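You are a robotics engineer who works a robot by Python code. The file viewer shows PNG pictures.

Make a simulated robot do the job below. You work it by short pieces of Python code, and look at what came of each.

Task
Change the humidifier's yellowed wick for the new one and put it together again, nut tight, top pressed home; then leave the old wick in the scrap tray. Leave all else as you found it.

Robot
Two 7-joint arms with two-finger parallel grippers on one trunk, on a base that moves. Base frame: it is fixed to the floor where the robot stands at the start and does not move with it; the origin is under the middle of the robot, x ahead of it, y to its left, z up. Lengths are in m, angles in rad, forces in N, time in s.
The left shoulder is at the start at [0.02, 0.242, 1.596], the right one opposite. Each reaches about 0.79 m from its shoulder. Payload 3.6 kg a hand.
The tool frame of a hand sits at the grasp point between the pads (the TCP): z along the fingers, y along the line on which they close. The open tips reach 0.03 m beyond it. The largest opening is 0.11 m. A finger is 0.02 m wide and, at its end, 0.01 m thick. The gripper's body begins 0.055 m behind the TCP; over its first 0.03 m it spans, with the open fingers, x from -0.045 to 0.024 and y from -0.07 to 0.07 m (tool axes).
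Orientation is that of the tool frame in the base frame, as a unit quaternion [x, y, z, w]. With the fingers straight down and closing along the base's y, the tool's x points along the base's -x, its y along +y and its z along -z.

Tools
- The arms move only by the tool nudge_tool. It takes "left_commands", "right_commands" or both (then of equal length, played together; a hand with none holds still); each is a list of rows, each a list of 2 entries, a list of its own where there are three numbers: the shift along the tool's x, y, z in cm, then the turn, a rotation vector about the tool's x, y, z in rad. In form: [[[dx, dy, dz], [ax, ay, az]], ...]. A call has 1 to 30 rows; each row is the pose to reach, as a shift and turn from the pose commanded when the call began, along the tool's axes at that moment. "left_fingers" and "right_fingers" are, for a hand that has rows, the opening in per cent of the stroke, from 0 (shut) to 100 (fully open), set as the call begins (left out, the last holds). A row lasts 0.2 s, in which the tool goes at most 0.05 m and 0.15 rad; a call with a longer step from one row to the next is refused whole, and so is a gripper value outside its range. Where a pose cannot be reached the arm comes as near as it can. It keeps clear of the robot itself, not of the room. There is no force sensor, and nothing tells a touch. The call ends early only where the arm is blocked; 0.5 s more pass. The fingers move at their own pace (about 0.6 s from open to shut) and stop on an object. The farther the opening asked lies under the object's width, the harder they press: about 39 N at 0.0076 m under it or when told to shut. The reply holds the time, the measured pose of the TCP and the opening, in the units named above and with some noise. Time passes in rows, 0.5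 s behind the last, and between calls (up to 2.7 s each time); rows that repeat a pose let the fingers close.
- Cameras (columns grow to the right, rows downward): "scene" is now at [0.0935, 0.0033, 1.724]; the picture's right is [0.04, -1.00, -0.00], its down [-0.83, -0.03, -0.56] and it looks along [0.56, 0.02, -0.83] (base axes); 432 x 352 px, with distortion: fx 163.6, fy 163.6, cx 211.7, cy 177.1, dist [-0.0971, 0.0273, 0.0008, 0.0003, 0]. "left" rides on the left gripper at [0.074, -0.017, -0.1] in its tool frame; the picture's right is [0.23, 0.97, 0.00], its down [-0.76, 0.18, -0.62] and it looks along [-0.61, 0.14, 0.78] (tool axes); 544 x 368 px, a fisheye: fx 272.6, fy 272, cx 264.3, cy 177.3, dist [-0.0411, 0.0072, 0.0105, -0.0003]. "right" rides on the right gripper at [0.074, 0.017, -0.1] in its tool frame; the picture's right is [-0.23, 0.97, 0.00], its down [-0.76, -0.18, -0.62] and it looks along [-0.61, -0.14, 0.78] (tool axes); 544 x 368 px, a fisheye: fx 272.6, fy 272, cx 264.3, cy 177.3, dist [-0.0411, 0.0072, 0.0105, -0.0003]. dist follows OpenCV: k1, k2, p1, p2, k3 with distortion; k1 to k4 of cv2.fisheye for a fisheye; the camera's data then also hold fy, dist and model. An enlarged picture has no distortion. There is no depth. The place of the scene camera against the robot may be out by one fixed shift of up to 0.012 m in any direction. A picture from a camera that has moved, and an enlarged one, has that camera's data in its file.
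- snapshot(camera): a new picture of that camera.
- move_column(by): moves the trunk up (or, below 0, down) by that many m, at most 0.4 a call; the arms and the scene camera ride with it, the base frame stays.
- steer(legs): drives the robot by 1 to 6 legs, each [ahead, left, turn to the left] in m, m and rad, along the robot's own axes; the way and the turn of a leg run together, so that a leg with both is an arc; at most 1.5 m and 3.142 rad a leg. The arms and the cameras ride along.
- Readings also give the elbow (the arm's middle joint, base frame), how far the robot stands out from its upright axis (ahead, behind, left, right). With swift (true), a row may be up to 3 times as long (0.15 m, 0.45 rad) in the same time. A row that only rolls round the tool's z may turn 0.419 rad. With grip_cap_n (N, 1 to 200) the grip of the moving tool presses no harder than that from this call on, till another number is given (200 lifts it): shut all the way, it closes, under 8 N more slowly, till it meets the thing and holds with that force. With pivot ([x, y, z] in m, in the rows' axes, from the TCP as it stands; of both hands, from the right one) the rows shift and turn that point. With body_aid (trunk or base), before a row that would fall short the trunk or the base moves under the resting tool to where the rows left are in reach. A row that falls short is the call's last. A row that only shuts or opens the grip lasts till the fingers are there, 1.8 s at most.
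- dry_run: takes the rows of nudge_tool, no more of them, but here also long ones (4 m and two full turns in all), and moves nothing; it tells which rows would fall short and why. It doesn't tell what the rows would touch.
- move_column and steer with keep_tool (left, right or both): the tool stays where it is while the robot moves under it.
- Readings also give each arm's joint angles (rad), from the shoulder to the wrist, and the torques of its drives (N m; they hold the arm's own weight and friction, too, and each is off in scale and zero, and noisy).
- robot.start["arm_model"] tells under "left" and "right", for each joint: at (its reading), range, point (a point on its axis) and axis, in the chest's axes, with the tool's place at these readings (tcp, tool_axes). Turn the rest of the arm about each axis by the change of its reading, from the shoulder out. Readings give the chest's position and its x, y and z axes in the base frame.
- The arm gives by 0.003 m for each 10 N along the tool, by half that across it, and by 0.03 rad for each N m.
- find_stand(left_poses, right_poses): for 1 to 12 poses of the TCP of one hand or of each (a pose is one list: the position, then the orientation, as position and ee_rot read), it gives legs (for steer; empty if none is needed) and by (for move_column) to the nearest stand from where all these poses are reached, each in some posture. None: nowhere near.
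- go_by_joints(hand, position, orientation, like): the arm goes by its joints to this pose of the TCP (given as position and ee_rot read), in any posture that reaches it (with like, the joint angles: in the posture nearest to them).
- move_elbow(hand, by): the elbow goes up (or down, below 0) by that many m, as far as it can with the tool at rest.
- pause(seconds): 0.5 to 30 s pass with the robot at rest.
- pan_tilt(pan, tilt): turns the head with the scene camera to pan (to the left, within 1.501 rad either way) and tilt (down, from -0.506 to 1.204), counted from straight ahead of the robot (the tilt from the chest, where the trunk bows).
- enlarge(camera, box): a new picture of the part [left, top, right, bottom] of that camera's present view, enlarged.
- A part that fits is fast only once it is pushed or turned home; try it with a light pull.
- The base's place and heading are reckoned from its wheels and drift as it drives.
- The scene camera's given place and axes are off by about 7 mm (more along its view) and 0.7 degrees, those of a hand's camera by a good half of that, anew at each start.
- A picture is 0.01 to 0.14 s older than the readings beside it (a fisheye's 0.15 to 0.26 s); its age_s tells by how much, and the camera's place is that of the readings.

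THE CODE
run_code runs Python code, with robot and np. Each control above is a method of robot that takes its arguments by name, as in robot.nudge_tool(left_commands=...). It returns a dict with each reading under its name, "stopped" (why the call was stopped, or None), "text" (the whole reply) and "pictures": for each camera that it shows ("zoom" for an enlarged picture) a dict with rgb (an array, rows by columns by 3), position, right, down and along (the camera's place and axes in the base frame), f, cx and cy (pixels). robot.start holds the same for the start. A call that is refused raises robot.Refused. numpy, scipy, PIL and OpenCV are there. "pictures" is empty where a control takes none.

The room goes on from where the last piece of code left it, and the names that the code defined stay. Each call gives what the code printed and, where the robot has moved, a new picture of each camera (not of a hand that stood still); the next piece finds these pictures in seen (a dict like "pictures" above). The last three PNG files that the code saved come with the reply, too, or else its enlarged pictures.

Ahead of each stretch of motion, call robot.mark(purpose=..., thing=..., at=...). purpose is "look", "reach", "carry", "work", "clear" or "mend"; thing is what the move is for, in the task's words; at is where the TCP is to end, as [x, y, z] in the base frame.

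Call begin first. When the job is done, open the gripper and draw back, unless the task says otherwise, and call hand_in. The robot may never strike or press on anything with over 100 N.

Request:
begin()

```text
The code runs in /workdir/runs/start0.
time: 0.0
left_position: [0.4002, 0.0967, 1.1741]
left_ee_rot: [0.0, 1.0, 0.0, 0.0]
left_finger_gap: 0.1099
left_joint angles: [0.293, -0.096, -0.363, 1.559, 0.911, -2.379, 1.274]
left_joint torques: [10.47, -3.75, 0.45, 5.21, 0.0, -0.03, -0.1]
left_elbow: [0.1378, 0.2002, 1.308]
right_position: [0.4035, -0.2495, 1.0932]
right_ee_rot: [-0.001, 1.0, 0.0, 0.001]
right_finger_gap: 0.1099
right_joint angles: [0.543, 0.607, -0.998, 1.41, 1.269, -1.58, 1.122]
right_joint torques: [10.5, 4.91, 6.09, 3.09, -0.02, -0.05, -0.02]
right_elbow: [0.1717, -0.3974, 1.372]
trunk travel left (down, up): [-0.709, 0.054]
robot x, y, heading: [0.0022, 0.0024, 0.001]
stands out: [0.461, 0.32, 0.3, 0.478]
chest position: [-0.0001, -0.0002, 1.5961]
chest axes: [[1.0, 0.0, -0.0012], [0.0, 1.0, 0.0001], [0.0012, -0.0001, 1.0]]
head pan, tilt: [0.042, 0.974]
at 0 s; pictures: scene, right, left
```

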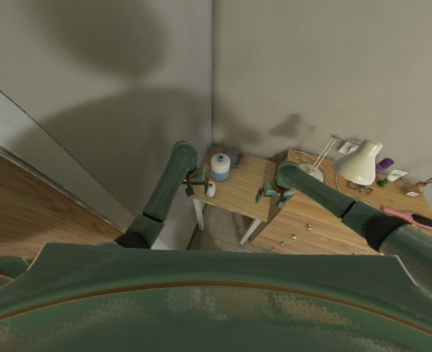

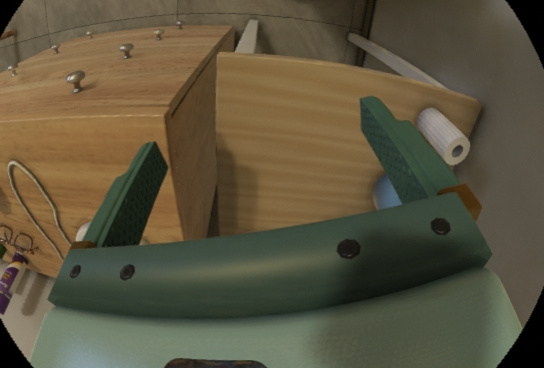

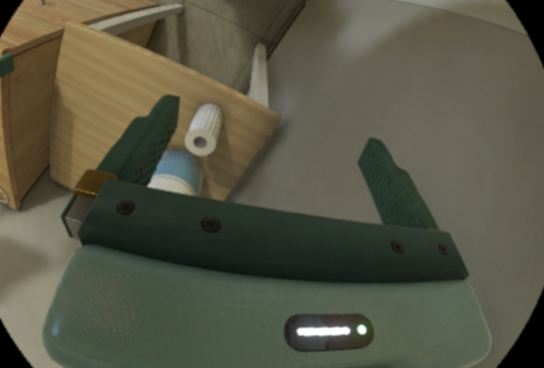

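```python
from PIL import Image
import json
print(robot.start.keys())
for k,v in robot.start['pictures'].items():
    print(k,{a:(b if a!='rgb' else b.shape) for a,b in v.items()})
print(robot.start['arm_model'])
r=robot.enlarge(camera='scene',box=[180,130,290,230])
z=r['pictures']['zoom']; print({a:(b if a!='rgb' else b.shape) for a,b in z.items()})
r2=robot.enlarge(camera='scene',box=[195,143,250,203])
```

```text
dict_keys(['stopped', 'text', 'time', 'left_position', 'left_ee_rot', 'left_finger_gap', 'left_joint angles', 'left_joint torques', 'left_elbow', 'right_position', 'right_ee_rot', 'right_finger_gap', 'right_joint angles', 'right_joint torques', 'right_elbow', 'trunk travel left (down, up)', 'robot x, y, heading', 'stands out', 'chest position', 'chest axes', 'head pan, tilt', 'pictures', 'arm_model'])
scene {'position': array([0.0935, 0.0033, 1.724 ]), 'right': array([ 4.130e-02, -9.991e-01, -1.000e-04]), 'down': array([-0.8267, -0.0341, -0.5616]), 'along': array([ 0.5612,  0.0233, -0.8274]), 'f': 163.6, 'cx': 211.7, 'cy': 177.1, 'fy': 163.6, 'dist': array([-0.0971,  0.0273,  0.0008,  0.0003,  0.    ]), 'model': 'radial', 'age_s': 0.025, 'rgb': (352, 432, 3)}
right {'position': array([ 0.3282, -0.2327,  1.1933]), 'right': array([ 0.2258,  0.9742, -0.0016]), 'down': array([ 0.7619, -0.1756,  0.6235]), 'along': array([ 0.607 , -0.142 , -0.7818]), 'f': 272.6, 'cx': 264.3, 'cy': 177.3, 'fy': 272.0, 'dist': array([-0.0411,  0.0072,  0.0105, -0.0003]), 'model': 'fisheye', 'age_s': 0.217, 'rgb': (368, 544, 3)}
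left {'position': array([0.3259, 0.0803, 1.2732]), 'right': array([-2.274e-01,  9.738e-01,  7.000e-04]), 'down': array([0.7619, 0.1775, 0.6228]), 'along': array([ 0.6064,  0.1421, -0.7823]), 'f': 272.6, 'cx': 264.3, 'cy': 177.3, 'fy': 272.0, 'dist': array([-0.0411,  0.0072,  0.0105, -0.0003]), 'model': 'fisheye', 'age_s': 0.238, 'rgb': (368, 544, 3)}
{'left': {'at': [0.29409, -0.09687, -0.36268, 1.55875, 0.91141, -2.37871, 1.27444], 'range': [[-1.15192, 2.96706], [-0.40143, 2.56563], [-2.56563, 2.56563], [0.03491, 2.51327], [-2.86234, 2.86234], [-2.86234, 2.86234], [-3.00197, 3.00197]], 'point': [[0.0195, 0.1738, 0.0002], [0.0195, 0.2419, 0.0002], [0.0465, 0.2328, -0.0889], [0.1354, 0.2014, -0.2881], [0.2253, 0.166, -0.289], [0.3993, 0.0967, -0.2317], [0.3993, 0.0967, -0.2867]], 'axis': [[0.0, -1.0, 0.0001], [0.957, 0.0, 0.2901], [-0.2888, 0.0968, 0.9525], [-0.3658, -0.9306, -0.0163], [-0.8882, 0.3543, -0.2927], [-0.8286, -0.2531, 0.4993], [-0.001, -0.0002, 1.0]], 'slides': [False, False, False, False, False, False, False], 'tcp': [0.3994, 0.0967, -0.4217], 'tool_axes': [[-1.0, -0.0002, -0.001], [-0.0002, 1.0, 0.0002], [0.001, 0.0002, -1.0]]}, 'right': {'at': [0.5421, 0.60685, -0.9992, 1.41023, 1.26938, -1.58022, 1.12155], 'range': [[-1.15192, 2.96706], [-0.40143, 2.56563], [-2.56563, 2.56563], [0.03491, 2.51327], [-2.86234, 2.86234], [-2.86234, 2.86234], [-3.00197, 3.00197]], 'point': [[0.0195, -0.1735, 0.0003], [0.0195, -0.2415, 0.0003], [0.0592, -0.2949, -0.0656], [0.1725, -0.3993, -0.223], [0.2523, -0.3645, -0.265], [0.4031, -0.2488, -0.3125], [0.4031, -0.2489, -0.3675]], 'axis': [[0.0, -1.0, 0.0001], [-0.8564, -0.0001, -0.5163], [0.4241, -0.5703, -0.7035], [0.561, -0.4443, 0.6985], [0.7696, 0.5908, -0.2423], [0.7813, -0.3756, -0.4984], [0.0017, -0.001, -1.0]], 'slides':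 [False, False, False, False, False, False, False], 'tcp': [0.4034, -0.249, -0.5025], 'tool_axes': [[-1.0, -0.0012, -0.0017], [-0.0012, 1.0, -0.001], [0.0017, -0.001, -1.0]]}}
{'position': array([0.0935, 0.0033, 1.724 ]), 'right': array([ 4.130e-02, -9.991e-01, -1.000e-04]), 'down': array([-0.8267, -0.0341, -0.5616]), 'along': array([ 0.5612,  0.0233, -0.8274]), 'f': 554.9, 'cx': 133.5, 'cy': 164.5, 'age_s': 0.025, 'rgb': (349, 432, 3)}
at 0 s; pictures: 002_zoom.png, 003_zoom.png
```

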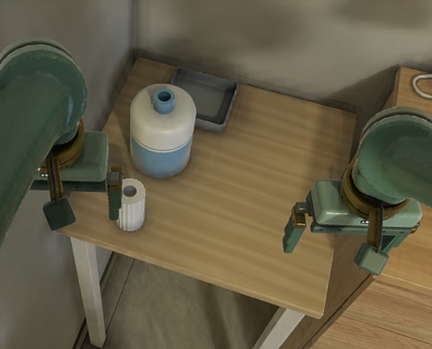

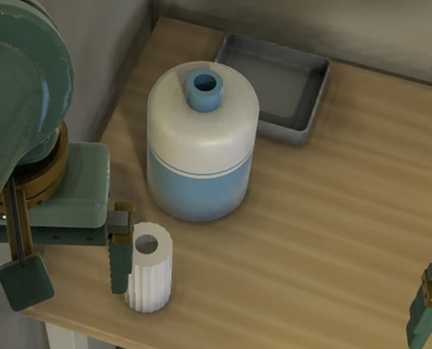

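```python
Z={}
def zoom(cam,box,name=None):
    r=robot.enlarge(camera=cam,box=box); z=r['pictures']['zoom']
    print({a:(np.round(b,4).tolist() if a not in('rgb','model') else (b.shape if a=='rgb' else b)) for a,b in z.items()})
    if name: Z[name]=z
    return z
zoom('scene',[204,148,240,184],'s1')
zoom('left',[130,85,250,205],'l1')
zoom('right',[360,90,490,220],'r1')
```

```text
{'position': [0.0935, 0.0033, 1.724], 'right': [0.0413, -0.9991, -0.0001], 'down': [-0.8267, -0.0341, -0.5616], 'along': [0.5612, 0.0233, -0.8274], 'f': 1579.2, 'cx': 115.7, 'cy': 282.5, 'age_s': 0.025, 'rgb': (349, 432, 3)}
{'position': [0.3259, 0.0803, 1.2732], 'right': [-0.2274, 0.9738, 0.0007], 'down': [0.7619, 0.1775, 0.6228], 'along': [0.6064, 0.1421, -0.7823], 'f': 1049.0, 'cx': 599.0, 'cy': 419.1, 'age_s': 0.238, 'rgb': (544, 544, 3)}
{'position': [0.3282, -0.2327, 1.1933], 'right': [0.2258, 0.9742, -0.0016], 'down': [0.7619, -0.1756, 0.6235], 'along': [0.607, -0.142, -0.7818], 'f': 656.9, 'cx': -242.9, 'cy': 352.8, 'age_s': 0.217, 'rgb': (544, 544, 3)}
at 0 s; pictures: 004_zoom.png, 005_zoom.png, 006_zoom.png
```

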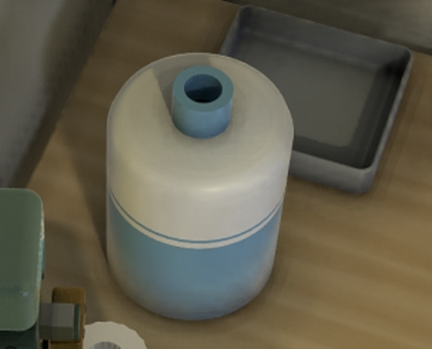

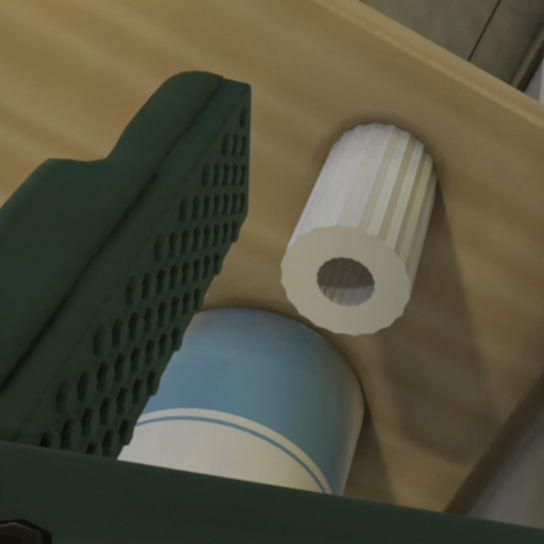

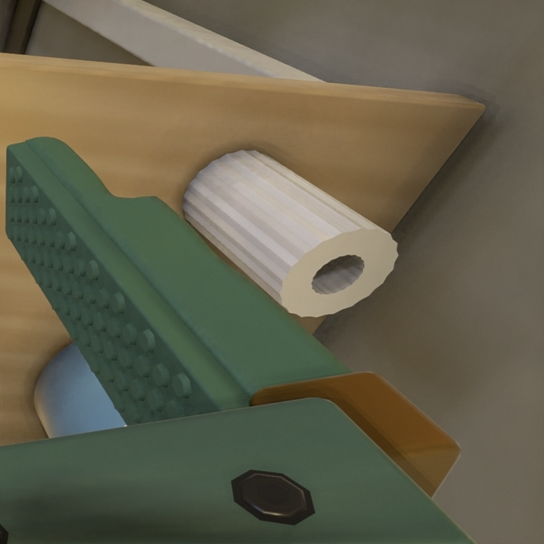

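```python
import cv2
from scipy.spatial.transform import Rotation as Rot
def ray(c,u,v):
    fy=c.get('fy',c['f'])
    if 'dist' in c and c.get('model')=='fisheye':
        K=np.array([[c['f'],0,c['cx']],[0,fy,c['cy']],[0,0,1]])
        x,y=cv2.fisheye.undistortPoints(np.array([[[u,v]]],float),K,np.array(c['dist'],float))[0,0]
    elif 'dist' in c:
        K=np.array([[c['f'],0,c['cx']],[0,fy,c['cy']],[0,0,1]])
        x,y=cv2.undistortPointsIter(np.array([[[u,v]]],float),K,np.array(c['dist'],float),None,None,(3,100,1e-9))[0,0]
    else:
        x,y=(u-c['cx'])/c['f'],(v-c['cy'])/fy
    d=x*np.array(c['right'])+y*np.array(c['down'])+np.array(c['along'])
    return np.array(c['position'],float),d/np.linalg.norm(d)
def proj(c,P):
    P=np.atleast_2d(P)-c['position']
    X=np.stack([P@c['right'],P@c['down'],P@c['along']],1)
    fy=c.get('fy',c['f'])
    K=np.array([[c['f'],0,c['cx']],[0,fy,c['cy']],[0,0,1]])
    if c.get('model')=='fisheye':
        return cv2.fisheye.projectPoints(X[None].astype(float),np.zeros(3),np.zeros(3),K,np.array(c['dist'],float))[0][0]
    elif 'dist' in c:
        return cv2.projectPoints(X.astype(float),np.zeros(3),np.zeros(3),K,np.array(c['dist'],float))[0][:,0]
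    return np.stack([X[:,0]/X[:,2]*c['f']+c['cx'],X[:,1]/X[:,2]*fy+c['cy']],1)
def tri(*rs):
    A=np.zeros((3,3));b=np.zeros(3)
    for o,d in rs:
        M=np.eye(3)-np.outer(d,d);A+=M;b+=M@o
    p=np.linalg.solve(A,b)
    return p,[round(float(np.linalg.norm(np.cross(p-o,d))),4) for o,d in rs]
def onz(r,z):
    o,d=r; return o+d*(z-o[2])/d[2]
np.set_printoptions(precision=4,suppress=True)
zs=z; zs2=r2['pictures']['zoom']
S0=robot.start['pictures']
print('wick top',tri(ray(Z['l1'],346,281),ray(Z['r1'],338,274)),tri(ray(Z['l1'],346,281),ray(Z['r1'],338,274),ray(zs2,146,244)))
print('table corner near-left',tri(ray(S0['left'],280,118),ray(Z['r1'],486,106)))
print('table corner near-right',tri(ray(S0['left'],67,23),ray(S0['right'],218,54),ray(zs,322,315)))
```

```text
wick top (array([0.5777, 0.0282, 0.89  ]), [0.0026, 0.0026]) (array([0.5863, 0.03  , 0.8899]), [0.01, 0.0041, 0.0138])
table corner near-left (array([0.551 , 0.1639, 0.7908]), [0.0028, 0.0028])
table corner near-right (array([ 0.4054, -0.3067,  0.8045]), [0.0077, 0.015, 0.0177])
at 0 s; pictures: none, as the robot has not moved
```

```python
for zt in (0.78,0.79,0.80):
    print(zt)
    print(' wick base far L',onz(ray(Z['l1'],380,123),zt),' R',onz(ray(Z['r1'],215,160),zt),' scene',onz(ray(zs2,150,312),zt))
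    print(' hum base near scene',onz(ray(Z['s1'],191,321),zt),' L',onz(ray(Z['l1'],255,309),zt), ' R',onz(ray(Z['r1'],42,372),zt))
    print(' tray',[onz(ray(Z['s1'],*p),zt+0.025) for p in [(243,5),(414,48),(372,172)]])
    print(' table',[onz(ray(zs,*p),zt) for p in [(137,57),(357,113),(322,315),(57,230)]])
# angular widths
def ang(c,p,q): return np.arccos(ray(c,*p)[1]@ray(c,*q)[1])
o=Z['s1']['position']
print('hum width ang',ang(Z['s1'],(107,135),(294,135)), ang(Z['s1'],(107,255),(278,255)),'spout',ang(Z['s1'],(172,92),(234,92)))
print('wick ang',ang(Z['l1'],(281,275),(411,285)),np.linalg.norm(np.array([0.5777,0.0282,0.89])-Z['l1']['position']))
for zz in (0.9,0.93,0.96,0.99): print(zz,onz(ray(Z['s1'],203,87),zz))
```

```text
0.78
 wick base far L [0.5518 0.023  0.78  ]  R [0.5596 0.0192 0.78  ]  scene [0.5809 0.0265 0.78  ]
 hum base near scene [ 0.7029 -0.025   0.78  ]  L [ 0.6755 -0.0336  0.78  ]  R [ 0.7215 -0.0838  0.78  ]
 tray [array([ 0.9886, -0.0613,  0.805 ]), array([ 0.9479, -0.1948,  0.805 ]), array([ 0.8232, -0.1558,  0.805 ])]
 table [array([1.0415, 0.0343, 0.78  ]), array([ 0.8905, -0.4544,  0.78  ]), array([ 0.4317, -0.3102,  0.78  ]), array([0.5772, 0.1692, 0.78  ])]
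0.79
 wick base far L [0.5472 0.0242 0.79  ]  R [0.554  0.0131 0.79  ]  scene [0.5757 0.0262 0.79  ]
 hum base near scene [ 0.6965 -0.0247  0.79  ]  L [ 0.6684 -0.0313  0.79  ]  R [ 0.7119 -0.0874  0.79  ]
 tray [array([ 0.9789, -0.0606,  0.815 ]), array([ 0.9386, -0.1926,  0.815 ]), array([ 0.8152, -0.1541,  0.815 ])]
 table [array([1.0314, 0.034 , 0.79  ]), array([ 0.882 , -0.4496,  0.79  ]), array([ 0.4281, -0.3069,  0.79  ]), array([0.5721, 0.1674, 0.79  ])]
0.8
 wick base far L [0.5426 0.0253 0.8   ]  R [0.5484 0.007  0.8   ]  scene [0.5706 0.026  0.8   ]
 hum base near scene [ 0.69   -0.0244  0.8   ]  L [ 0.6613 -0.029   0.8   ]  R [ 0.7024 -0.091   0.8   ]
 tray [array([ 0.9692, -0.0599,  0.825 ]), array([ 0.9293, -0.1905,  0.825 ]), array([ 0.8073, -0.1524,  0.825 ])]
 table [array([1.0214, 0.0337, 0.8   ]), array([ 0.8736, -0.4447,  0.8   ]), array([ 0.4245, -0.3035,  0.8   ]), array([0.567 , 0.1656, 0.8   ])]
hum width ang 0.11742062411302731 0.10789761045931977 spout 0.038852349077442165
wick ang 0.11618085800051228 0.4614757740120277
0.9 [ 0.8174 -0.0268  0.9   ]
0.93 [ 0.7911 -0.0257  0.93  ]
0.96 [ 0.7647 -0.0246  0.96  ]
0.99 [ 0.7383 -0.0235  0.99  ]
at 0 s; pictures: none, as the robot has not moved
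```

```python
zoom('scene',[100,100,260,260],'sa')
zoom('scene',[250,110,410,270],'sb')
zoom('left',[170,0,400,140],'lb')
```

```text
{'position': [0.0935, 0.0033, 1.724], 'right': [0.0413, -0.9991, -0.0001], 'down': [-0.8267, -0.0341, -0.5616], 'along': [0.5612, 0.0233, -0.8274], 'f': 335.6, 'cx': 286.8, 'cy': 168.4, 'age_s': 0.025, 'rgb': (349, 432, 3)}
{'position': [0.0935, 0.0033, 1.724], 'right': [0.0413, -0.9991, -0.0001], 'down': [-0.8267, -0.0341, -0.5616], 'along': [0.5612, 0.0233, -0.8274], 'f': 327.7, 'cx': -39.7, 'cy': 147.4, 'age_s': 0.025, 'rgb': (349, 432, 3)}
{'position': [0.3259, 0.0803, 1.2732], 'right': [-0.2274, 0.9738, 0.0007], 'down': [0.7619, 0.1775, 0.6228], 'along': [0.6064, 0.1421, -0.7823], 'f': 488.5, 'cx': 214.1, 'cy': 521.6, 'age_s': 0.238, 'rgb': (544, 544, 3)}
at 0 s; pictures: 007_zoom.png, 008_zoom.png, 009_zoom.png
```

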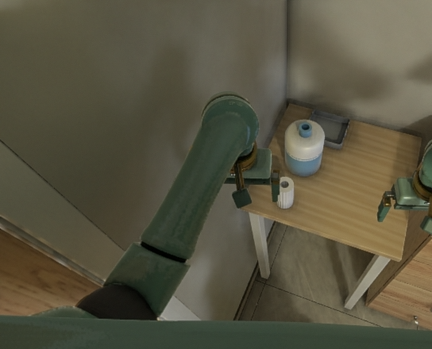

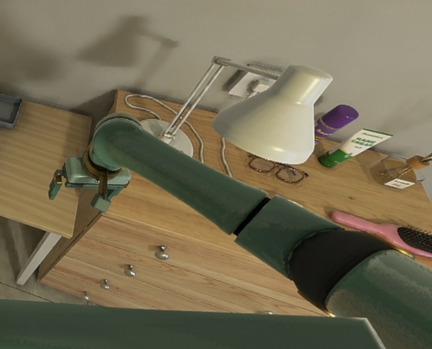

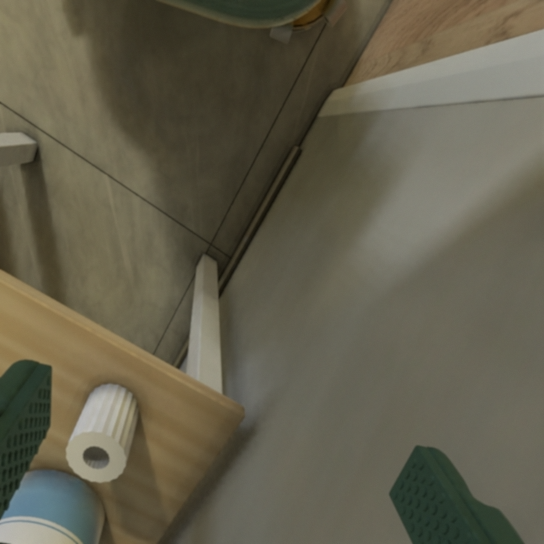

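```python
a=np.radians(-15.7)
ex=np.array([np.cos(a),np.sin(a),0]); ey=np.array([-np.sin(a),np.cos(a),0])
def room(p): return np.array([p@ex,p@ey,p[2]])
for nm,uv in [('floor-wall1',(298,148)),('floor-wall2',(222,285)),('leg',(205,257)),('doorframe',(332,92)),('door',(390,5)),('base',(260,25))]:
    p=onz(ray(Z['lb'],*uv),0.0); print(nm,p,room(p))
print('hum',room(np.array([0.755,-0.027,0.97])),'wick',room(np.array([0.578,0.028,0.89])))
for p in [(1.0314,0.034,0.79),(0.882,-0.4496,0.79),(0.4281,-0.3069,0.79),(0.551,0.164,0.79)]: print('table',room(np.array(p)))
# dresser corner
print('dresser front-left top',tri(ray(S0['right'],167,112),ray(S0['left'],3,50)))
for zz in (0.85,0.9,0.95,1.0):
    print(zz,room(onz(ray(S0['right'],167,112),zz)),room(onz(ray(Z['sb'],117,90),zz)),room(onz(ray(Z['sb'],100,213),zz)), 'lampbase',room(onz(ray(Z['sb'],165,135),zz)))
for zz in (1.1,1.2,1.3): print('lampshade',room(onz(ray(Z['sb'],260,140),zz)),onz(ray(Z['sb'],260,140),zz))
def q_down(yaw):
    return (Rot.from_euler('z',yaw)*Rot.from_quat([0,1,0,0])).as_quat().tolist()
P=[[0.755,-0.027,0.96]+q_down(0),[0.755,-0.027,1.1]+q_down(0),[0.578,0.028,0.86]+q_down(0),[0.88,-0.13,0.87]+q_down(0),[0.6,-0.25,0.9]+q_down(0)]
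r=robot.find_stand(right_poses=P); print(r['text'])
r=robot.find_stand(left_poses=P); print(r['text'])
```

```text
floor-wall1 [0.3104 0.2559 0.    ] [0.2295 0.3304 0.    ]
floor-wall2 [0.6004 0.1647 0.    ] [0.5334 0.3211 0.    ]
leg [0.551  0.1119 0.    ] [0.5001 0.2569 0.    ]
doorframe [0.2124 0.2919 0.    ] [0.1255 0.3385 0.    ]
door [0.0774 0.3499 0.    ] [-0.0202  0.3578  0.    ]
base [0.1554 0.1281 0.    ] [0.115  0.1654 0.    ]
hum [0.7341 0.1783 0.97  ] wick [0.5489 0.1834 0.89  ]
table [0.9837 0.3118 0.79  ]
table [ 0.9708 -0.1942  0.79  ]
table [ 0.4952 -0.1796  0.79  ]
table [0.4861 0.307  0.79  ]
dresser front-left top (array([ 0.42  , -0.3658,  0.927 ]), [0.0004, 0.0004])
0.85 [ 0.5388 -0.2684  0.85  ] [ 1.0722 -0.2537  0.85  ] [ 0.5622 -0.2341  0.85  ] lampbase [ 0.9102 -0.4158  0.85  ]
0.9 [ 0.5155 -0.249   0.9   ] [ 1.0159 -0.2375  0.9   ] [ 0.5351 -0.219   0.9   ] lampbase [ 0.8633 -0.3904  0.9   ]
0.95 [ 0.4922 -0.2296  0.95  ] [ 0.9597 -0.2214  0.95  ] [ 0.508 -0.204  0.95 ] lampbase [ 0.8163 -0.365   0.95  ]
1.0 [ 0.469  -0.2102  1.    ] [ 0.9034 -0.2052  1.    ] [ 0.481 -0.189  1.   ] lampbase [ 0.7693 -0.3396  1.    ]
lampshade [ 0.7288 -0.4994  1.1   ] [ 0.5665 -0.678   1.1   ]
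lampshade [ 0.6263 -0.4148  1.2   ] [ 0.4907 -0.5688  1.2   ]
lampshade [ 0.5238 -0.3302  1.3   ] [ 0.4149 -0.4597  1.3   ]
legs: [[0.15, 0.0, 0.0], [0.0, 0.0, 0.524]]
by: -0.6
legs: [[0.225, -0.075, 0.0], [0.0, 0.0, -1.047]]
by: -0.3
at 0 s; pictures: scene
```

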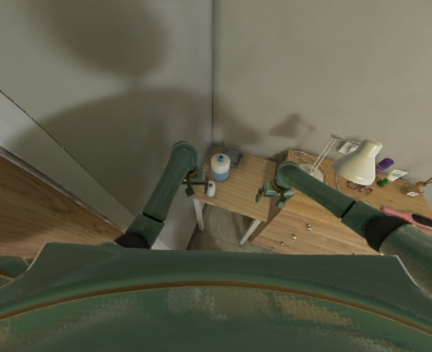

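```python
AM=robot.start['arm_model']
def fk(side,q,full=False):
    m=AM[side]; R=np.eye(3); t=np.zeros(3); pts=[];axs=[]
    for i in range(7):
        p=np.array(m['point'][i]); ax=np.array(m['axis'][i]); ax=ax/np.linalg.norm(ax)
        pts.append(R@p+t); axs.append(R@ax)
        Ri=Rot.from_rotvec(ax*(q[i]-m['at'][i])).as_matrix()
        t=R@(p-Ri@p)+t; R=R@Ri
    T=R@np.array(m['tcp'])+t; Rt=R@np.array(m['tool_axes']).T
    return (T,Rt,np.array(pts),np.array(axs)) if full else (T,Rt)
for s in ('left','right'):
    T,Rt,pts,axs=fk(s,robot.start[s+'_joint angles'],True); print(T,np.linalg.norm(pts[3]-pts[1]),np.linalg.norm(pts[5]-pts[3]),np.linalg.norm(T-pts[5]))
    print(fk(s,np.zeros(7),True))
zz=zoom('scene',[325,130,395,200],'lamp')
zz=zoom('scene',[290,125,350,185],'lamp2')
```

```text
[ 0.399   0.0972 -0.4222] 0.3133527579040658 0.2894585594036981 0.19000002631833393
(array([ 0.0198,  0.2417, -0.7898]), array([[-1.    ,  0.    ,  0.0003],
       [ 0.    ,  1.    , -0.0001],
       [-0.0003, -0.0001, -1.    ]]), array([[ 0.0195,  0.1738,  0.0002],
       [ 0.0195,  0.2419,  0.0002],
       [ 0.0195,  0.2418, -0.0933],
       [ 0.0487,  0.2419, -0.3118],
       [ 0.0196,  0.2418, -0.4039],
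       [ 0.0198,  0.2418, -0.5998],
       [ 0.0198,  0.2418, -0.6548]]), array([[ 0.    , -1.    ,  0.0001],
       [ 1.    , -0.    ,  0.0002],
       [-0.0003,  0.0001,  1.    ],
       [-0.    , -1.    ,  0.0001],
       [-0.0003,  0.0002,  1.    ],
       [-0.0002, -0.8659,  0.5003],
       [-0.0003,  0.0001,  1.    ]]))
[ 0.4042 -0.2493 -0.5019] 0.31332527543702504 0.2895459543916733 0.1900003421047226
(array([ 0.0196, -0.2415, -0.7897]), array([[-1.    , -0.    ,  0.0002],
       [-0.    ,  1.    , -0.0001],
       [-0.0003, -0.0001, -1.    ]]), array([[ 0.0195, -0.1735,  0.0003],
       [ 0.0195, -0.2415,  0.0003],
       [ 0.0195, -0.2415, -0.0933],
       [ 0.0487, -0.2415, -0.3117],
       [ 0.0195, -0.2415, -0.4038],
       [ 0.0196, -0.2416, -0.5997],
       [ 0.0195, -0.2415, -0.6547]]), array([[ 0.    , -1.    ,  0.0001],
       [-1.    , -0.    , -0.0004],
       [ 0.0004, -0.    , -1.    ],
       [ 0.    , -1.    ,  0.0001],
       [ 0.0003, -0.0001, -1.    ],
       [ 0.0002, -0.866 , -0.5   ],
       [ 0.0002, -0.0001, -1.    ]]))
{'position': [0.0935, 0.0033, 1.724], 'right': [0.0413, -0.9991, -0.0001], 'down': [-0.8267, -0.0341, -0.5616], 'along': [0.5612, 0.0233, -0.8274], 'f': 747.4, 'cx': -512.3, 'cy': 236.2, 'age_s': 0.025, 'rgb': (349, 432, 3)}
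{'position': [0.0935, 0.0033, 1.724], 'right': [0.0413, -0.9991, -0.0001], 'down': [-0.8267, -0.0341, -0.5616], 'along': [0.5612, 0.0233, -0.8274], 'f': 890.0, 'cx': -404.7, 'cy': 304.4, 'age_s': 0.025, 'rgb': (349, 432, 3)}
at 0 s; pictures: 013_zoom.png, 014_zoom.png
```

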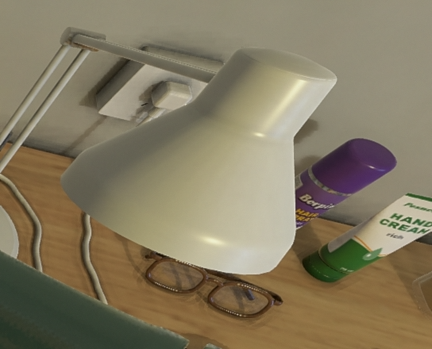

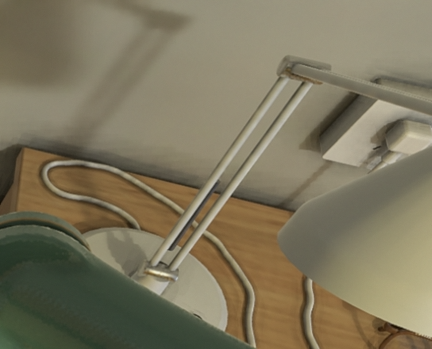

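```python
c=Z['lamp']
w=ang(c,(62,180),(290,258)); print('shade ang',w)
o,d=ray(c,175,215)
for D in (0.12,0.14,0.16,0.18): 
    p=o+d*D/w; print(D,p,room(p))
c=Z['lamp2']
print('base',[room(onz(ray(c,*p),0.94)) for p in [(85,235),(226,320),(155,285)]])
o,d=ray(c,300,68)
for zz in (1.1,1.15,1.2,1.25,1.3): print('elbow',room(onz((o,d),zz)),'cap',room(onz(ray(Z['lamp'],285,65),zz+0.05)))
```

```text
shade ang 0.18363454582439123
0.12 [ 0.3929 -0.4269  1.3337] [ 0.4938 -0.3046  1.3337]
0.14 [ 0.4428 -0.4986  1.2687] [ 0.5612 -0.3601  1.2687]
0.16 [ 0.4927 -0.5703  1.2036] [ 0.6287 -0.4156  1.2036]
0.18 [ 0.5426 -0.642   1.1386] [ 0.6961 -0.4712  1.1386]
base [array([ 0.8554, -0.3004,  0.94  ]), array([ 0.7819, -0.4433,  0.94  ]), array([ 0.8067, -0.3735,  0.94  ])]
elbow [ 0.9984 -0.441   1.1   ] cap [ 0.9474 -0.613   1.15  ]
elbow [ 0.9256 -0.4033  1.15  ] cap [ 0.8726 -0.5572  1.2   ]
elbow [ 0.8527 -0.3657  1.2   ] cap [ 0.7979 -0.5013  1.25  ]
elbow [ 0.7798 -0.3281  1.25  ] cap [ 0.7231 -0.4454  1.3   ]
elbow [ 0.707  -0.2905  1.3   ] cap [ 0.6483 -0.3895  1.35  ]
at 0 s; pictures: none, as the robot has not moved
```

```python
zoom('left',[220,0,350,50],'lbase')
r=robot.dry_run(left_commands=[[[-10,5,-3],[0,0,0]]],right_commands=[[[5,15,-10],[0,0,0]]]); print(r['text']); print(r.keys())
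```

```text
{'position': [0.3259, 0.0803, 1.2732], 'right': [-0.2274, 0.9738, 0.0007], 'down': [0.7619, 0.1775, 0.6228], 'along': [0.6064, 0.1421, -0.7823], 'f': 919.4, 'cx': 180.9, 'cy': 883.3, 'age_s': 0.238, 'rgb': (544, 544, 3)}
every row is in reach
dict_keys(['stopped', 'text', 'every row is in reach', 'pictures'])
at 0 s; pictures: scene, 015_zoom.png
```

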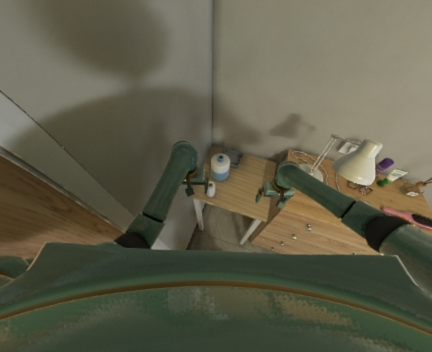

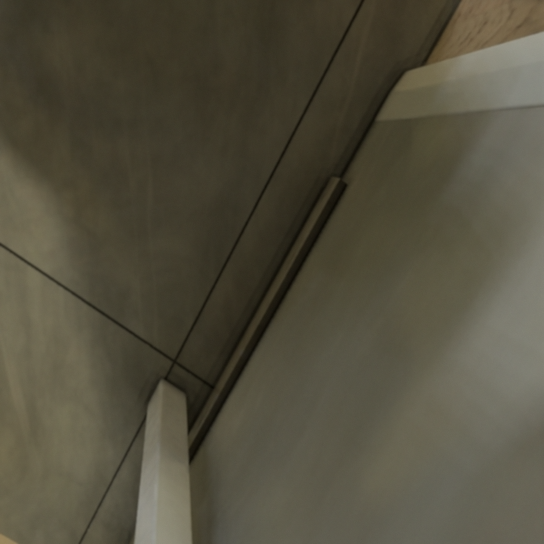

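```python
zoom('left',[130,0,370,30],'lbase')
zoom('right',[130,0,370,30],'rbase')
```

```text
{'position': [0.3259, 0.0803, 1.2732], 'right': [-0.2274, 0.9738, 0.0007], 'down': [0.7619, 0.1775, 0.6228], 'along': [0.6064, 0.1421, -0.7823], 'f': 466.6, 'cx': 310.7, 'cy': 620.0, 'age_s': 0.238, 'rgb': (544, 544, 3)}
{'position': [0.3282, -0.2327, 1.1933], 'right': [0.2258, 0.9742, -0.0016], 'down': [0.7619, -0.1756, 0.6235], 'along': [0.607, -0.142, -0.7818], 'f': 466.6, 'cx': 310.7, 'cy': 620.0, 'age_s': 0.217, 'rgb': (544, 544, 3)}
at 0 s; pictures: 018_zoom.png, 019_zoom.png
```

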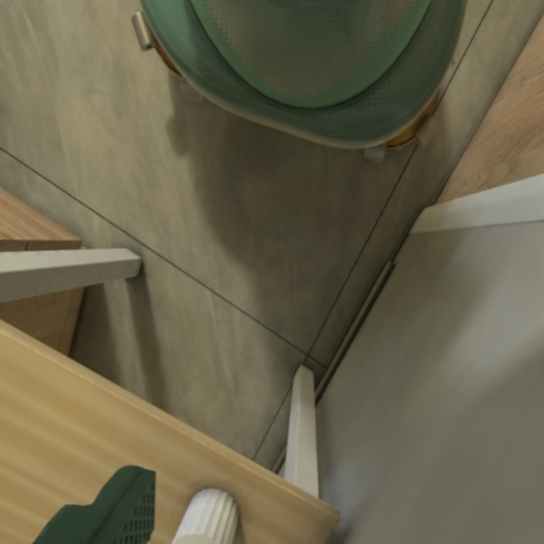

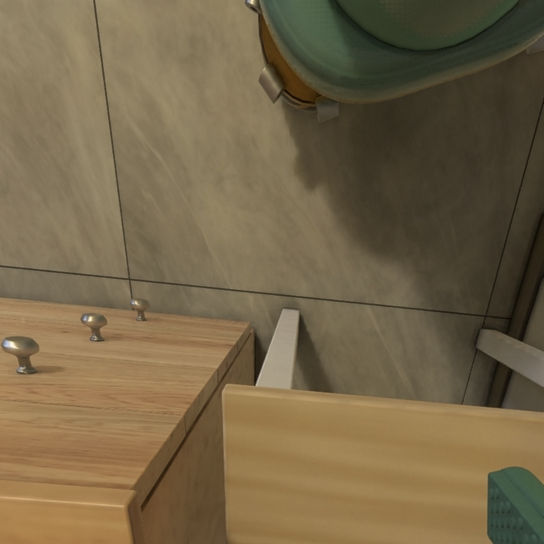

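```python
L=Z['lbase'];Rr=Z['rbase']
print('roller a',tri(ray(L,143,30),ray(Rr,272,83)))
print('roller b',tri(ray(L,190,93),ray(Rr,328,110)))
for uv in [(375,155),(430,132)]: print('left wheel',onz(ray(L,*uv),0.08))
for zz in (0.15,0.25,0.35):
    print(zz,'front edge L',onz(ray(L,265,128),zz),'R',onz(ray(Rr,450,85),zz),' trunk L',onz(ray(L,300,107),zz),'R',onz(ray(Rr,420,50),zz))
print('leg R',room(tri(ray(L,140,262),ray(Rr,291,311))[0]))
print('leg L',room(tri(ray(L,305,368),ray(Rr,480,340))[0]))
print('table corner',room(onz(ray(Rr,225,386),0.79)))
print('dresser corner top',room(onz(ray(Rr,133,490),0.927)),'bottom',room(onz(ray(Rr,252,324),0.05)))
print('wall',room(onz(ray(Rr,497,400),0.0)),room(onz(ray(Rr,540,215),0.0)),room(onz(ray(L,396,266),0.08)),room(onz(ray(L,317,405),0.08)))
```

```text
roller a (array([ 0.1156, -0.248 ,  0.0817]), [0.0014, 0.0014])
roller b (array([ 0.167 , -0.1675,  0.0878]), [0.003, 0.003])
left wheel [0.1692 0.1648 0.08  ]
left wheel [0.119  0.2513 0.08  ]
0.15 front edge L [ 0.1895 -0.0293  0.15  ] R [0.1894 0.0113 0.15  ]  trunk L [0.1528 0.0226 0.15  ] R [ 0.1452 -0.0295  0.15  ]
0.25 front edge L [ 0.2017 -0.0196  0.25  ] R [ 0.2027 -0.0121  0.25  ]  trunk L [0.1682 0.0277 0.25  ] R [ 0.1627 -0.049   0.25  ]
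0.35 front edge L [ 0.2138 -0.0098  0.35  ] R [ 0.216  -0.0355  0.35  ]  trunk L [0.1836 0.0329 0.35  ] R [ 0.1803 -0.0684  0.35  ]
leg R [ 0.5023 -0.1765 -0.1159]
leg L [ 0.5231  0.2733 -0.0982]
table corner [ 0.4672 -0.1995  0.79  ]
dresser corner top [ 0.4968 -0.2365  0.927 ] bottom [ 0.5083 -0.2534  0.05  ]
wall [0.6406 0.3181 0.    ] [0.3088 0.3031 0.    ] [0.2322 0.3319 0.08  ] [0.5408 0.3206 0.08  ]
at 0 s; pictures: none, as the robot has not moved
```

```python
from scipy.optimize import least_squares
RM=np.array([ex,ey,[0,0,1]])   # base->room
def R2B(p): return RM.T@np.array(p,float)
def Rtool(yaw,pitch=np.pi/2,roll=0.0):
    # yaw: heading of the fingers (camera on the opposite/lower side), pitch: down from horizontal, roll about tool z
    return (Rot.from_euler('z',yaw)*Rot.from_euler('y',pitch-np.pi/2)*Rot.from_quat([0,1,0,0])*Rot.from_euler('z',roll)).as_matrix()
def ik(side,T,Rt,q0,elbow=None,we=0.02):
    rg=np.array(AM[side]['range']); q0=np.clip(np.array(q0,float),rg[:,0]+1e-3,rg[:,1]-1e-3)
    def f(q):
        t,r,p,_=fk(side,q,True)
        e=[(t-T)*10,Rot.from_matrix(r@Rt.T).as_rotvec()*2]
        e.append((q-q0)*0.003)
        if elbow is not None: e.append((p[3]-elbow)*we*10)
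        return np.concatenate(e)
    s=least_squares(f,q0,bounds=(rg[:,0],rg[:,1]))
    t,r,p,_=fk(side,s.x,True)
    return s.x,np.linalg.norm(t-T),np.linalg.norm(Rot.from_matrix(r@Rt.T).as_rotvec()),p
def chest(Xr,Yr,th,zc):
    Rc=Rot.from_euler('z',th).as_matrix(); return np.array([Xr,Yr,zc]),Rc
C=chest(0.25,-0.07,np.radians(10),1.346)
def ikroom(side,P,Rr_,q0,C,elbow=None,we=0.02):
    o,Rc=C
    q,e1,e2,p=ik(side,Rc.T@(np.array(P)-o),Rc.T@Rr_,q0,None if elbow is None else Rc.T@(np.array(elbow)-o),we)
    return q,round(e1,4),round(e2,3),Rc@p[3]+o,Rc@p[5]+o
qL0=robot.start['left_joint angles'];qR0=robot.start['right_joint angles']
for P in [(0.734,0.178,1.08),(0.734,0.178,0.96),(0.734,0.178,0.90),(0.549,0.183,0.87),(0.549,0.183,1.05),(0.62,0.0,0.89),(0.62,0.0,1.05),(0.6,0.08,0.81)]:
    print(P,ikroom('left',P,Rtool(0),qL0,C,elbow=(0.4,0.12,1.1)))
for P,y,p in [((0.57,-0.16,1.03),60,40),((0.58,-0.15,1.02),55,40),((0.69,0.11,0.855),50,35)]:
    print(P,ikroom('right',P,Rtool(np.radians(y),np.radians(p)),qR0,C,elbow=(0.3,-0.35,1.0)))
```

```text
(0.734, 0.178, 1.08) (array([ 0.7965, -0.3132,  0.1642,  1.3035,  0.9142, -2.8623,  1.0444]), np.float64(0.0), np.float64(0.0), array([0.473 , 0.1219, 1.1583]), array([0.734, 0.178, 1.27 ]))
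(0.734, 0.178, 0.96) (array([ 0.6734, -0.2485,  0.1308,  1.0892,  0.4805, -2.1735,  0.5878]), np.float64(0.0), np.float64(0.0), array([0.4485, 0.1364, 1.1272]), array([0.734 , 0.1781, 1.15  ]))
(0.734, 0.178, 0.9) (array([ 0.6788, -0.2387,  0.1824,  0.8782,  0.2932, -1.8642,  0.4336]), np.float64(0.0), np.float64(0.0), array([0.4494, 0.1411, 1.1273]), array([0.734 , 0.1781, 1.09  ]))
(0.549, 0.183, 0.87) (array([ 0.0348, -0.4014,  0.2386,  1.7441,  0.2935, -2.059 ,  0.2323]), np.float64(0.0001), np.float64(0.0), array([0.2851, 0.0645, 1.0575]), array([0.5491, 0.1831, 1.06  ]))
(0.549, 0.183, 1.05) (array([ 0.5011,  0.5864, -0.6492,  2.1431,  2.1718, -2.8623,  2.083 ]), np.float64(0.0001), np.float64(0.0), array([0.3475, 0.3532, 1.1209]), array([0.5491, 0.183 , 1.2399]))
(0.62, 0.0, 0.89) (array([ 0.3768, -0.1103, -0.6923,  1.3525,  0.8864, -2.1188,  1.2605]), np.float64(0.0), np.float64(0.0), array([0.3687, 0.1429, 1.0681]), array([0.6201, 0.    , 1.08  ]))
(0.62, 0.0, 1.05) (array([ 0.7275,  0.0449, -0.9082,  1.6929,  1.9629, -2.8623,  2.2248]), np.float64(0.0001), np.float64(0.0), array([0.4468, 0.2012, 1.1247]), array([0.6201, 0.    , 1.24  ]))
(0.6, 0.08, 0.81) (array([ 0.1835, -0.1569, -0.3081,  1.2748,  0.4761, -1.8109,  0.7323]), np.float64(0.0), np.float64(0.0), array([0.3193, 0.1295, 1.0497]), array([0.6002, 0.0801, 1.    ]))
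(0.57, -0.16, 1.03) (array([-0.3602,  0.1344, -0.0057,  2.4114,  1.195 , -1.6334, -0.1841]), np.float64(0.0), np.float64(0.0), array([ 0.238 , -0.3596,  1.0467]), array([ 0.4974, -0.2861,  1.1522]))
(0.58, -0.15, 1.02) (array([-0.3557,  0.1605, -0.0904,  2.3799,  1.0279, -1.495 , -0.1235]), np.float64(0.0), np.float64(0.0), array([ 0.2404, -0.3649,  1.0471]), array([ 0.4967, -0.2693,  1.1422]))
(0.69, 0.11, 0.855) (array([ 0.3092, -0.1718, -0.6882,  0.9744,  0.2039, -0.418 ,  0.0723]), np.float64(0.0001), np.float64(0.0), array([ 0.4111, -0.2142,  1.0634]), array([ 0.59  , -0.0094,  0.964 ]))
at 0 s; pictures: none, as the robot has not moved
```

```python
LAST={}
def show(r):
    LAST.update({k:v for k,v in r.items() if k!='pictures'})
    print('stopped:',r['stopped'],'t',r.get('time'))
    for s in ('left','right'):
        if s+'_position' in r:
            print(' ',s,'room',room(np.array(r[s+'_position'])),'gap',r[s+'_finger_gap'],'elbow',room(np.array(r[s+'_elbow'])),'q',r[s+'_joint angles'],'tq',r[s+'_joint torques'])
    for k in ('robot x, y, heading','stands out','chest position','chest axes','head pan, tilt'):
        if k in r: print(' ',k,r[k])
q,e1,e2,el,wr=ikroom('right',(0.58,-0.15,1.02),Rtool(np.radians(55),np.radians(40)),qR0,C,elbow=(0.3,-0.35,1.0))
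T,Rt=fk('right',q)
cp=np.array(robot.start['chest position'])
for s_ in np.linspace(0,1,6):
    t,r_,p,_=fk('right',np.array(qR0)*(1-s_)+q*s_,True); print(room(t+cp),room(p[3]+cp),room(p[5]+cp))
robot.mark(purpose='reach',thing='humidifier',at=(T+cp).tolist())
r=robot.go_by_joints(hand='right',position=(T+cp).tolist(),orientation=Rot.from_matrix(Rt).as_quat().tolist(),like=q.tolist()); show(r)
```

```text
[ 0.4566 -0.1308  1.0942] [ 0.2743 -0.3379  1.3733] [ 0.4559 -0.1308  1.2842]
[ 0.406  -0.0527  1.1127] [ 0.2352 -0.3262  1.3403] [ 0.4079 -0.0977  1.2973]
[ 0.37   -0.0047  1.1498] [ 0.1883 -0.3165  1.3146] [ 0.3678 -0.0893  1.3199]
[0.3504 0.0108 1.1937] [ 0.1353 -0.3084  1.2981] [ 0.334  -0.1031  1.3449]
[ 0.3423 -0.0051  1.2352] [ 0.0783 -0.3013  1.292 ] [ 0.3016 -0.1338  1.3689]
[ 0.3363 -0.047   1.2701] [ 0.0197 -0.2946  1.2972] [ 0.2652 -0.174   1.3923]
stopped: None t 2.0
  left room [0.359  0.2013 1.1742] gap 0.1099 elbow [0.0769 0.2282 1.3055] q [0.293, -0.098, -0.361, 1.56, 0.913, -2.382, 1.276] tq [10.35, -3.95, 0.26, 4.96, 0.03, 0.07, -0.11]
  right room [ 0.3361 -0.0471  1.2694] gap 0.1099 elbow [ 0.0301 -0.3133  1.2999] q [-0.351, 0.23, -0.127, 2.386, 1.007, -1.443, -0.079] tq [0.45, 1.58, 1.46, 5.13, 0.21, 0.68, -0.02]
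  robot x, y, heading [0.0022, 0.0024, 0.001]
  stands out [0.454, 0.32, 0.3, 0.368]
  chest position [-0.0002, -0.0002, 1.5957]
  chest axes [[1.0, 0.0, -0.0012], [0.0, 1.0, 0.0001], [0.0012, -0.0001, 1.0]]
  head pan, tilt [0.042, 0.974]
at 2 s; pictures: scene, right
```

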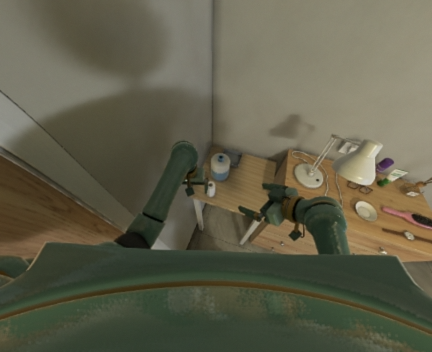

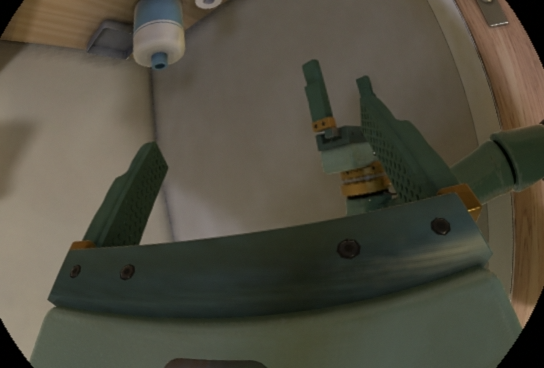

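```python
zoom('right',[115,0,215,75],'r2')
robot.mark(purpose='reach',thing='humidifier',at=[0.46,-0.04,1.174])
r=robot.steer(legs=[[0.06,-0.096,-0.1]]); show(r)
zoom('scene',[160,130,230,200],'s2')
zoom('scene',[315,125,395,205],'lampb')
```

```text
{'position': [0.2098, -0.2141, 1.2783], 'right': [-0.5853, 0.792, 0.1737], 'down': [0.1343, -0.1166, 0.9841], 'along': [0.7996, 0.5993, -0.0381], 'f': 953.2, 'cx': 728.2, 'cy': 897.1, 'age_s': 0.241, 'rgb': (544, 544, 3)}
stopped: None t 3.7
  left room [0.46   0.0816 1.173 ] gap 0.1099 elbow [0.1793 0.1411 1.3077] q [0.293, -0.098, -0.361, 1.56, 0.913, -2.381, 1.276] tq [10.48, -4.18, 0.58, 4.75, 0.0, 0.01, -0.06]
  right room [ 0.4135 -0.1631  1.269 ] gap 0.1099 elbow [ 0.0807 -0.3966  1.299 ] q [-0.349, 0.232, -0.127, 2.384, 1.009, -1.443, -0.077] tq [0.96, 2.38, 2.27, 5.28, 0.38, 0.62, -0.04]
  robot x, y, heading [0.0589, -0.1017, -0.097]
  stands out [0.455, 0.294, 0.298, 0.369]
  chest position [0.0586, -0.1021, 1.5955]
  chest axes [[0.9952, -0.0979, -0.002], [0.0979, 0.9952, 0.0013], [0.0018, -0.0015, 1.0]]
  head pan, tilt [0.042, 0.974]
{'position': [0.1506, -0.1086, 1.7235], 'right': [-0.0568, -0.9984, -0.0013], 'down': [-0.8264, 0.0478, -0.5611], 'along': [0.5603, -0.0308, -0.8277], 'f': 803.4, 'cx': 300.0, 'cy': 235.6, 'age_s': 0.047, 'rgb': (349, 432, 3)}
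{'position': [0.1506, -0.1086, 1.7235], 'right': [-0.0568, -0.9984, -0.0013], 'down': [-0.8264, 0.0478, -0.5611], 'along': [0.5603, -0.0308, -0.8277], 'f': 653.5, 'cx': -398.4, 'cy': 228.4, 'age_s': 0.047, 'rgb': (349, 432, 3)}
at 4 s; pictures: scene, right, left, 022_zoom.png, 024_zoom.png, 025_zoom.png
```

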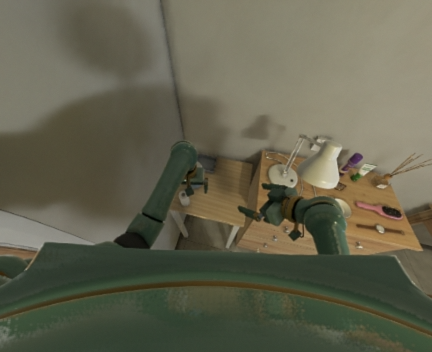

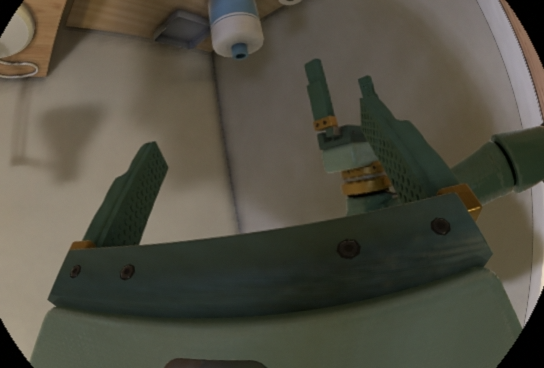

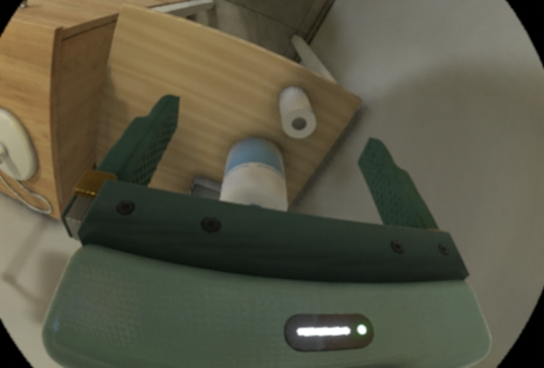

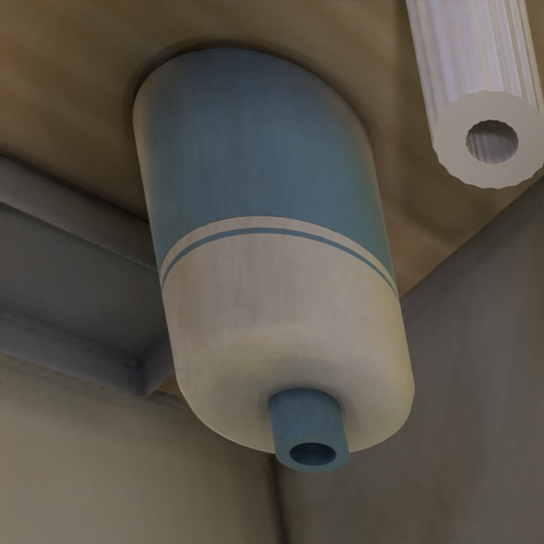

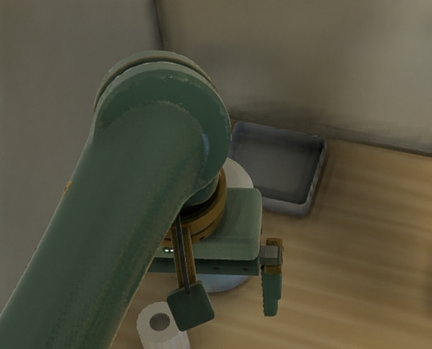

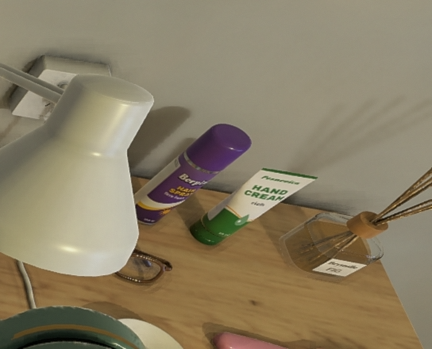

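```python
p,e=tri(ray(Z['lamp'],285,66),ray(Z['lampb'],114,90)); print('lamp cap',room(p),e)
zoom('left',[205,80,335,215],'l2')
zoom('right',[190,0,300,70],'r3')
```

```text
lamp cap [ 0.6106 -0.3617  1.3746] [0.0001, 0.0001]
{'position': [0.3878, -0.0545, 1.2737], 'right': [-0.1332, 0.9911, 0.0001], 'down': [0.7777, 0.1045, 0.6199], 'along': [0.6144, 0.0826, -0.7847], 'f': 1026.8, 'cx': 247.5, 'cy': 396.7, 'age_s': 0.227, 'rgb': (544, 544, 3)}
{'position': [0.2443, -0.3356, 1.2777], 'right': [-0.5051, 0.8451, 0.1752], 'down': [0.1239, -0.1299, 0.9838], 'along': [0.8542, 0.5185, -0.0391], 'f': 1097.5, 'cx': 370.5, 'cy': 945.8, 'age_s': 0.239, 'rgb': (544, 544, 3)}
at 4 s; pictures: 027_zoom.png, 028_zoom.png
```

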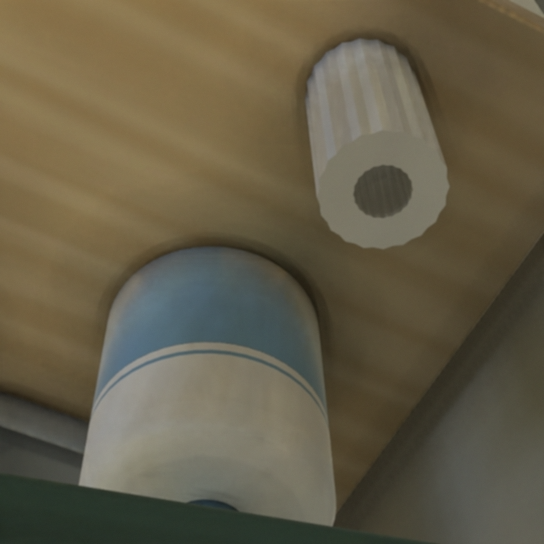

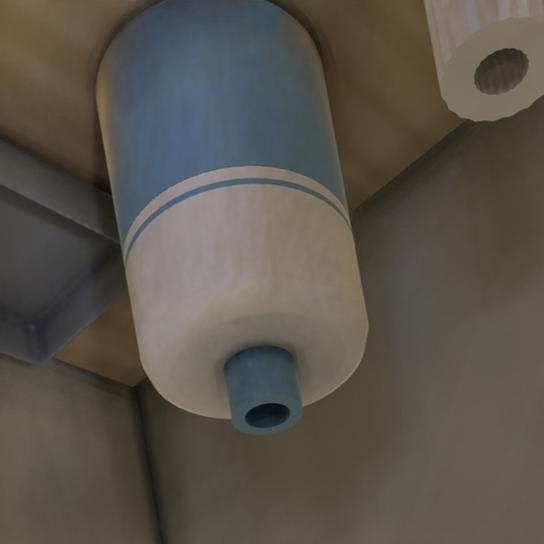

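```python
p,e=tri(ray(Z['r2'],492,141),ray(Z['r3'],501,71),ray(Z['l2'],383,191),ray(Z['l1'],346,281),ray(Z['r1'],338,274)); print('wick top',room(p),e)
p,e=tri(ray(Z['r3'],501,71),ray(Z['l2'],383,191)); print('wick top now',room(p),e)
p,e=tri(ray(Z['r2'],313,454),ray(Z['r3'],267,415),ray(Z['s1'],203,87)); print('spout top',room(p),e)
def fitcyl(obs,x0):
    # obs: (cam,u,v) on silhouette of a vertical cylinder; returns X,Y,r (room)
    def f(x):
        out=[]
        for c,u,v in obs:
            o,d=ray(c,u,v); o=room(o); d=room(d)
            n=np.array([-d[1],d[0]]);n/=np.linalg.norm(n)
            out.append(abs((np.array(x[:2])-o[:2])@n)-x[2])
        return out
    s=least_squares(f,x0); return s.x,np.round(s.fun,4)
print(fitcyl([(Z['l2'],96,395),(Z['l2'],326,400),(Z['l2'],82,470),(Z['l2'],333,490),(Z['r3'],122,250),(Z['r3'],348,215),(Z['r3'],100,120),(Z['r3'],364,305)],[0.73,0.18,0.06]))
print(fitcyl([(Z['r2'],160,280),(Z['r2'],398,290),(Z['l1'],345,490),(Z['l1'],362,410),(Z['s1'],107,160),(Z['s1'],289,170)],[0.73,0.18,0.06]))
def overlay(c,circles,name,scale=1,pts=None):
    im=np.ascontiguousarray(c['rgb']).copy()
    if scale!=1: im=cv2.resize(im,None,fx=scale,fy=scale,interpolation=cv2.INTER_CUBIC)
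    for (X,Y,z_,rad) in circles:
        t=np.linspace(0,2*np.pi,48,endpoint=False)
        P=np.stack([X+rad*np.cos(t),Y+rad*np.sin(t),z_+0*t],1)@RM
        for u,v in proj(c,P): cv2.circle(im,(int(round((u+.5)*scale-.5)),int(round((v+.5)*scale-.5))),1,(255,0,0),-1)
    if pts is not None:
        for u,v in proj(c,np.array(pts)@RM): cv2.drawMarker(im,(int(round((u+.5)*scale-.5)),int(round((v+.5)*scale-.5))),(0,255,0),cv2.MARKER_CROSS,10,1)
    Image.fromarray(im).save(name)
```

```text
wick top [0.5555 0.1806 0.8841] [0.0144, 0.0048, 0.0079, 0.006, 0.0082]
wick top now [0.5572 0.1853 0.8755] [0.0057, 0.0057]
spout top [0.7515 0.1813 0.9498] [0.0101, 0.0075, 0.0039]
(array([0.742 , 0.1819, 0.0654]), array([ 0.001 ,  0.0017,  0.001 ,  0.0009, -0.0008, -0.0013, -0.0011,
       -0.0015]))
(array([0.7669, 0.1813, 0.063 ]), array([ 0.0066,  0.0015, -0.003 , -0.0065,  0.0081, -0.0066]))
at 4 s; pictures: none, as the robot has not moved
```

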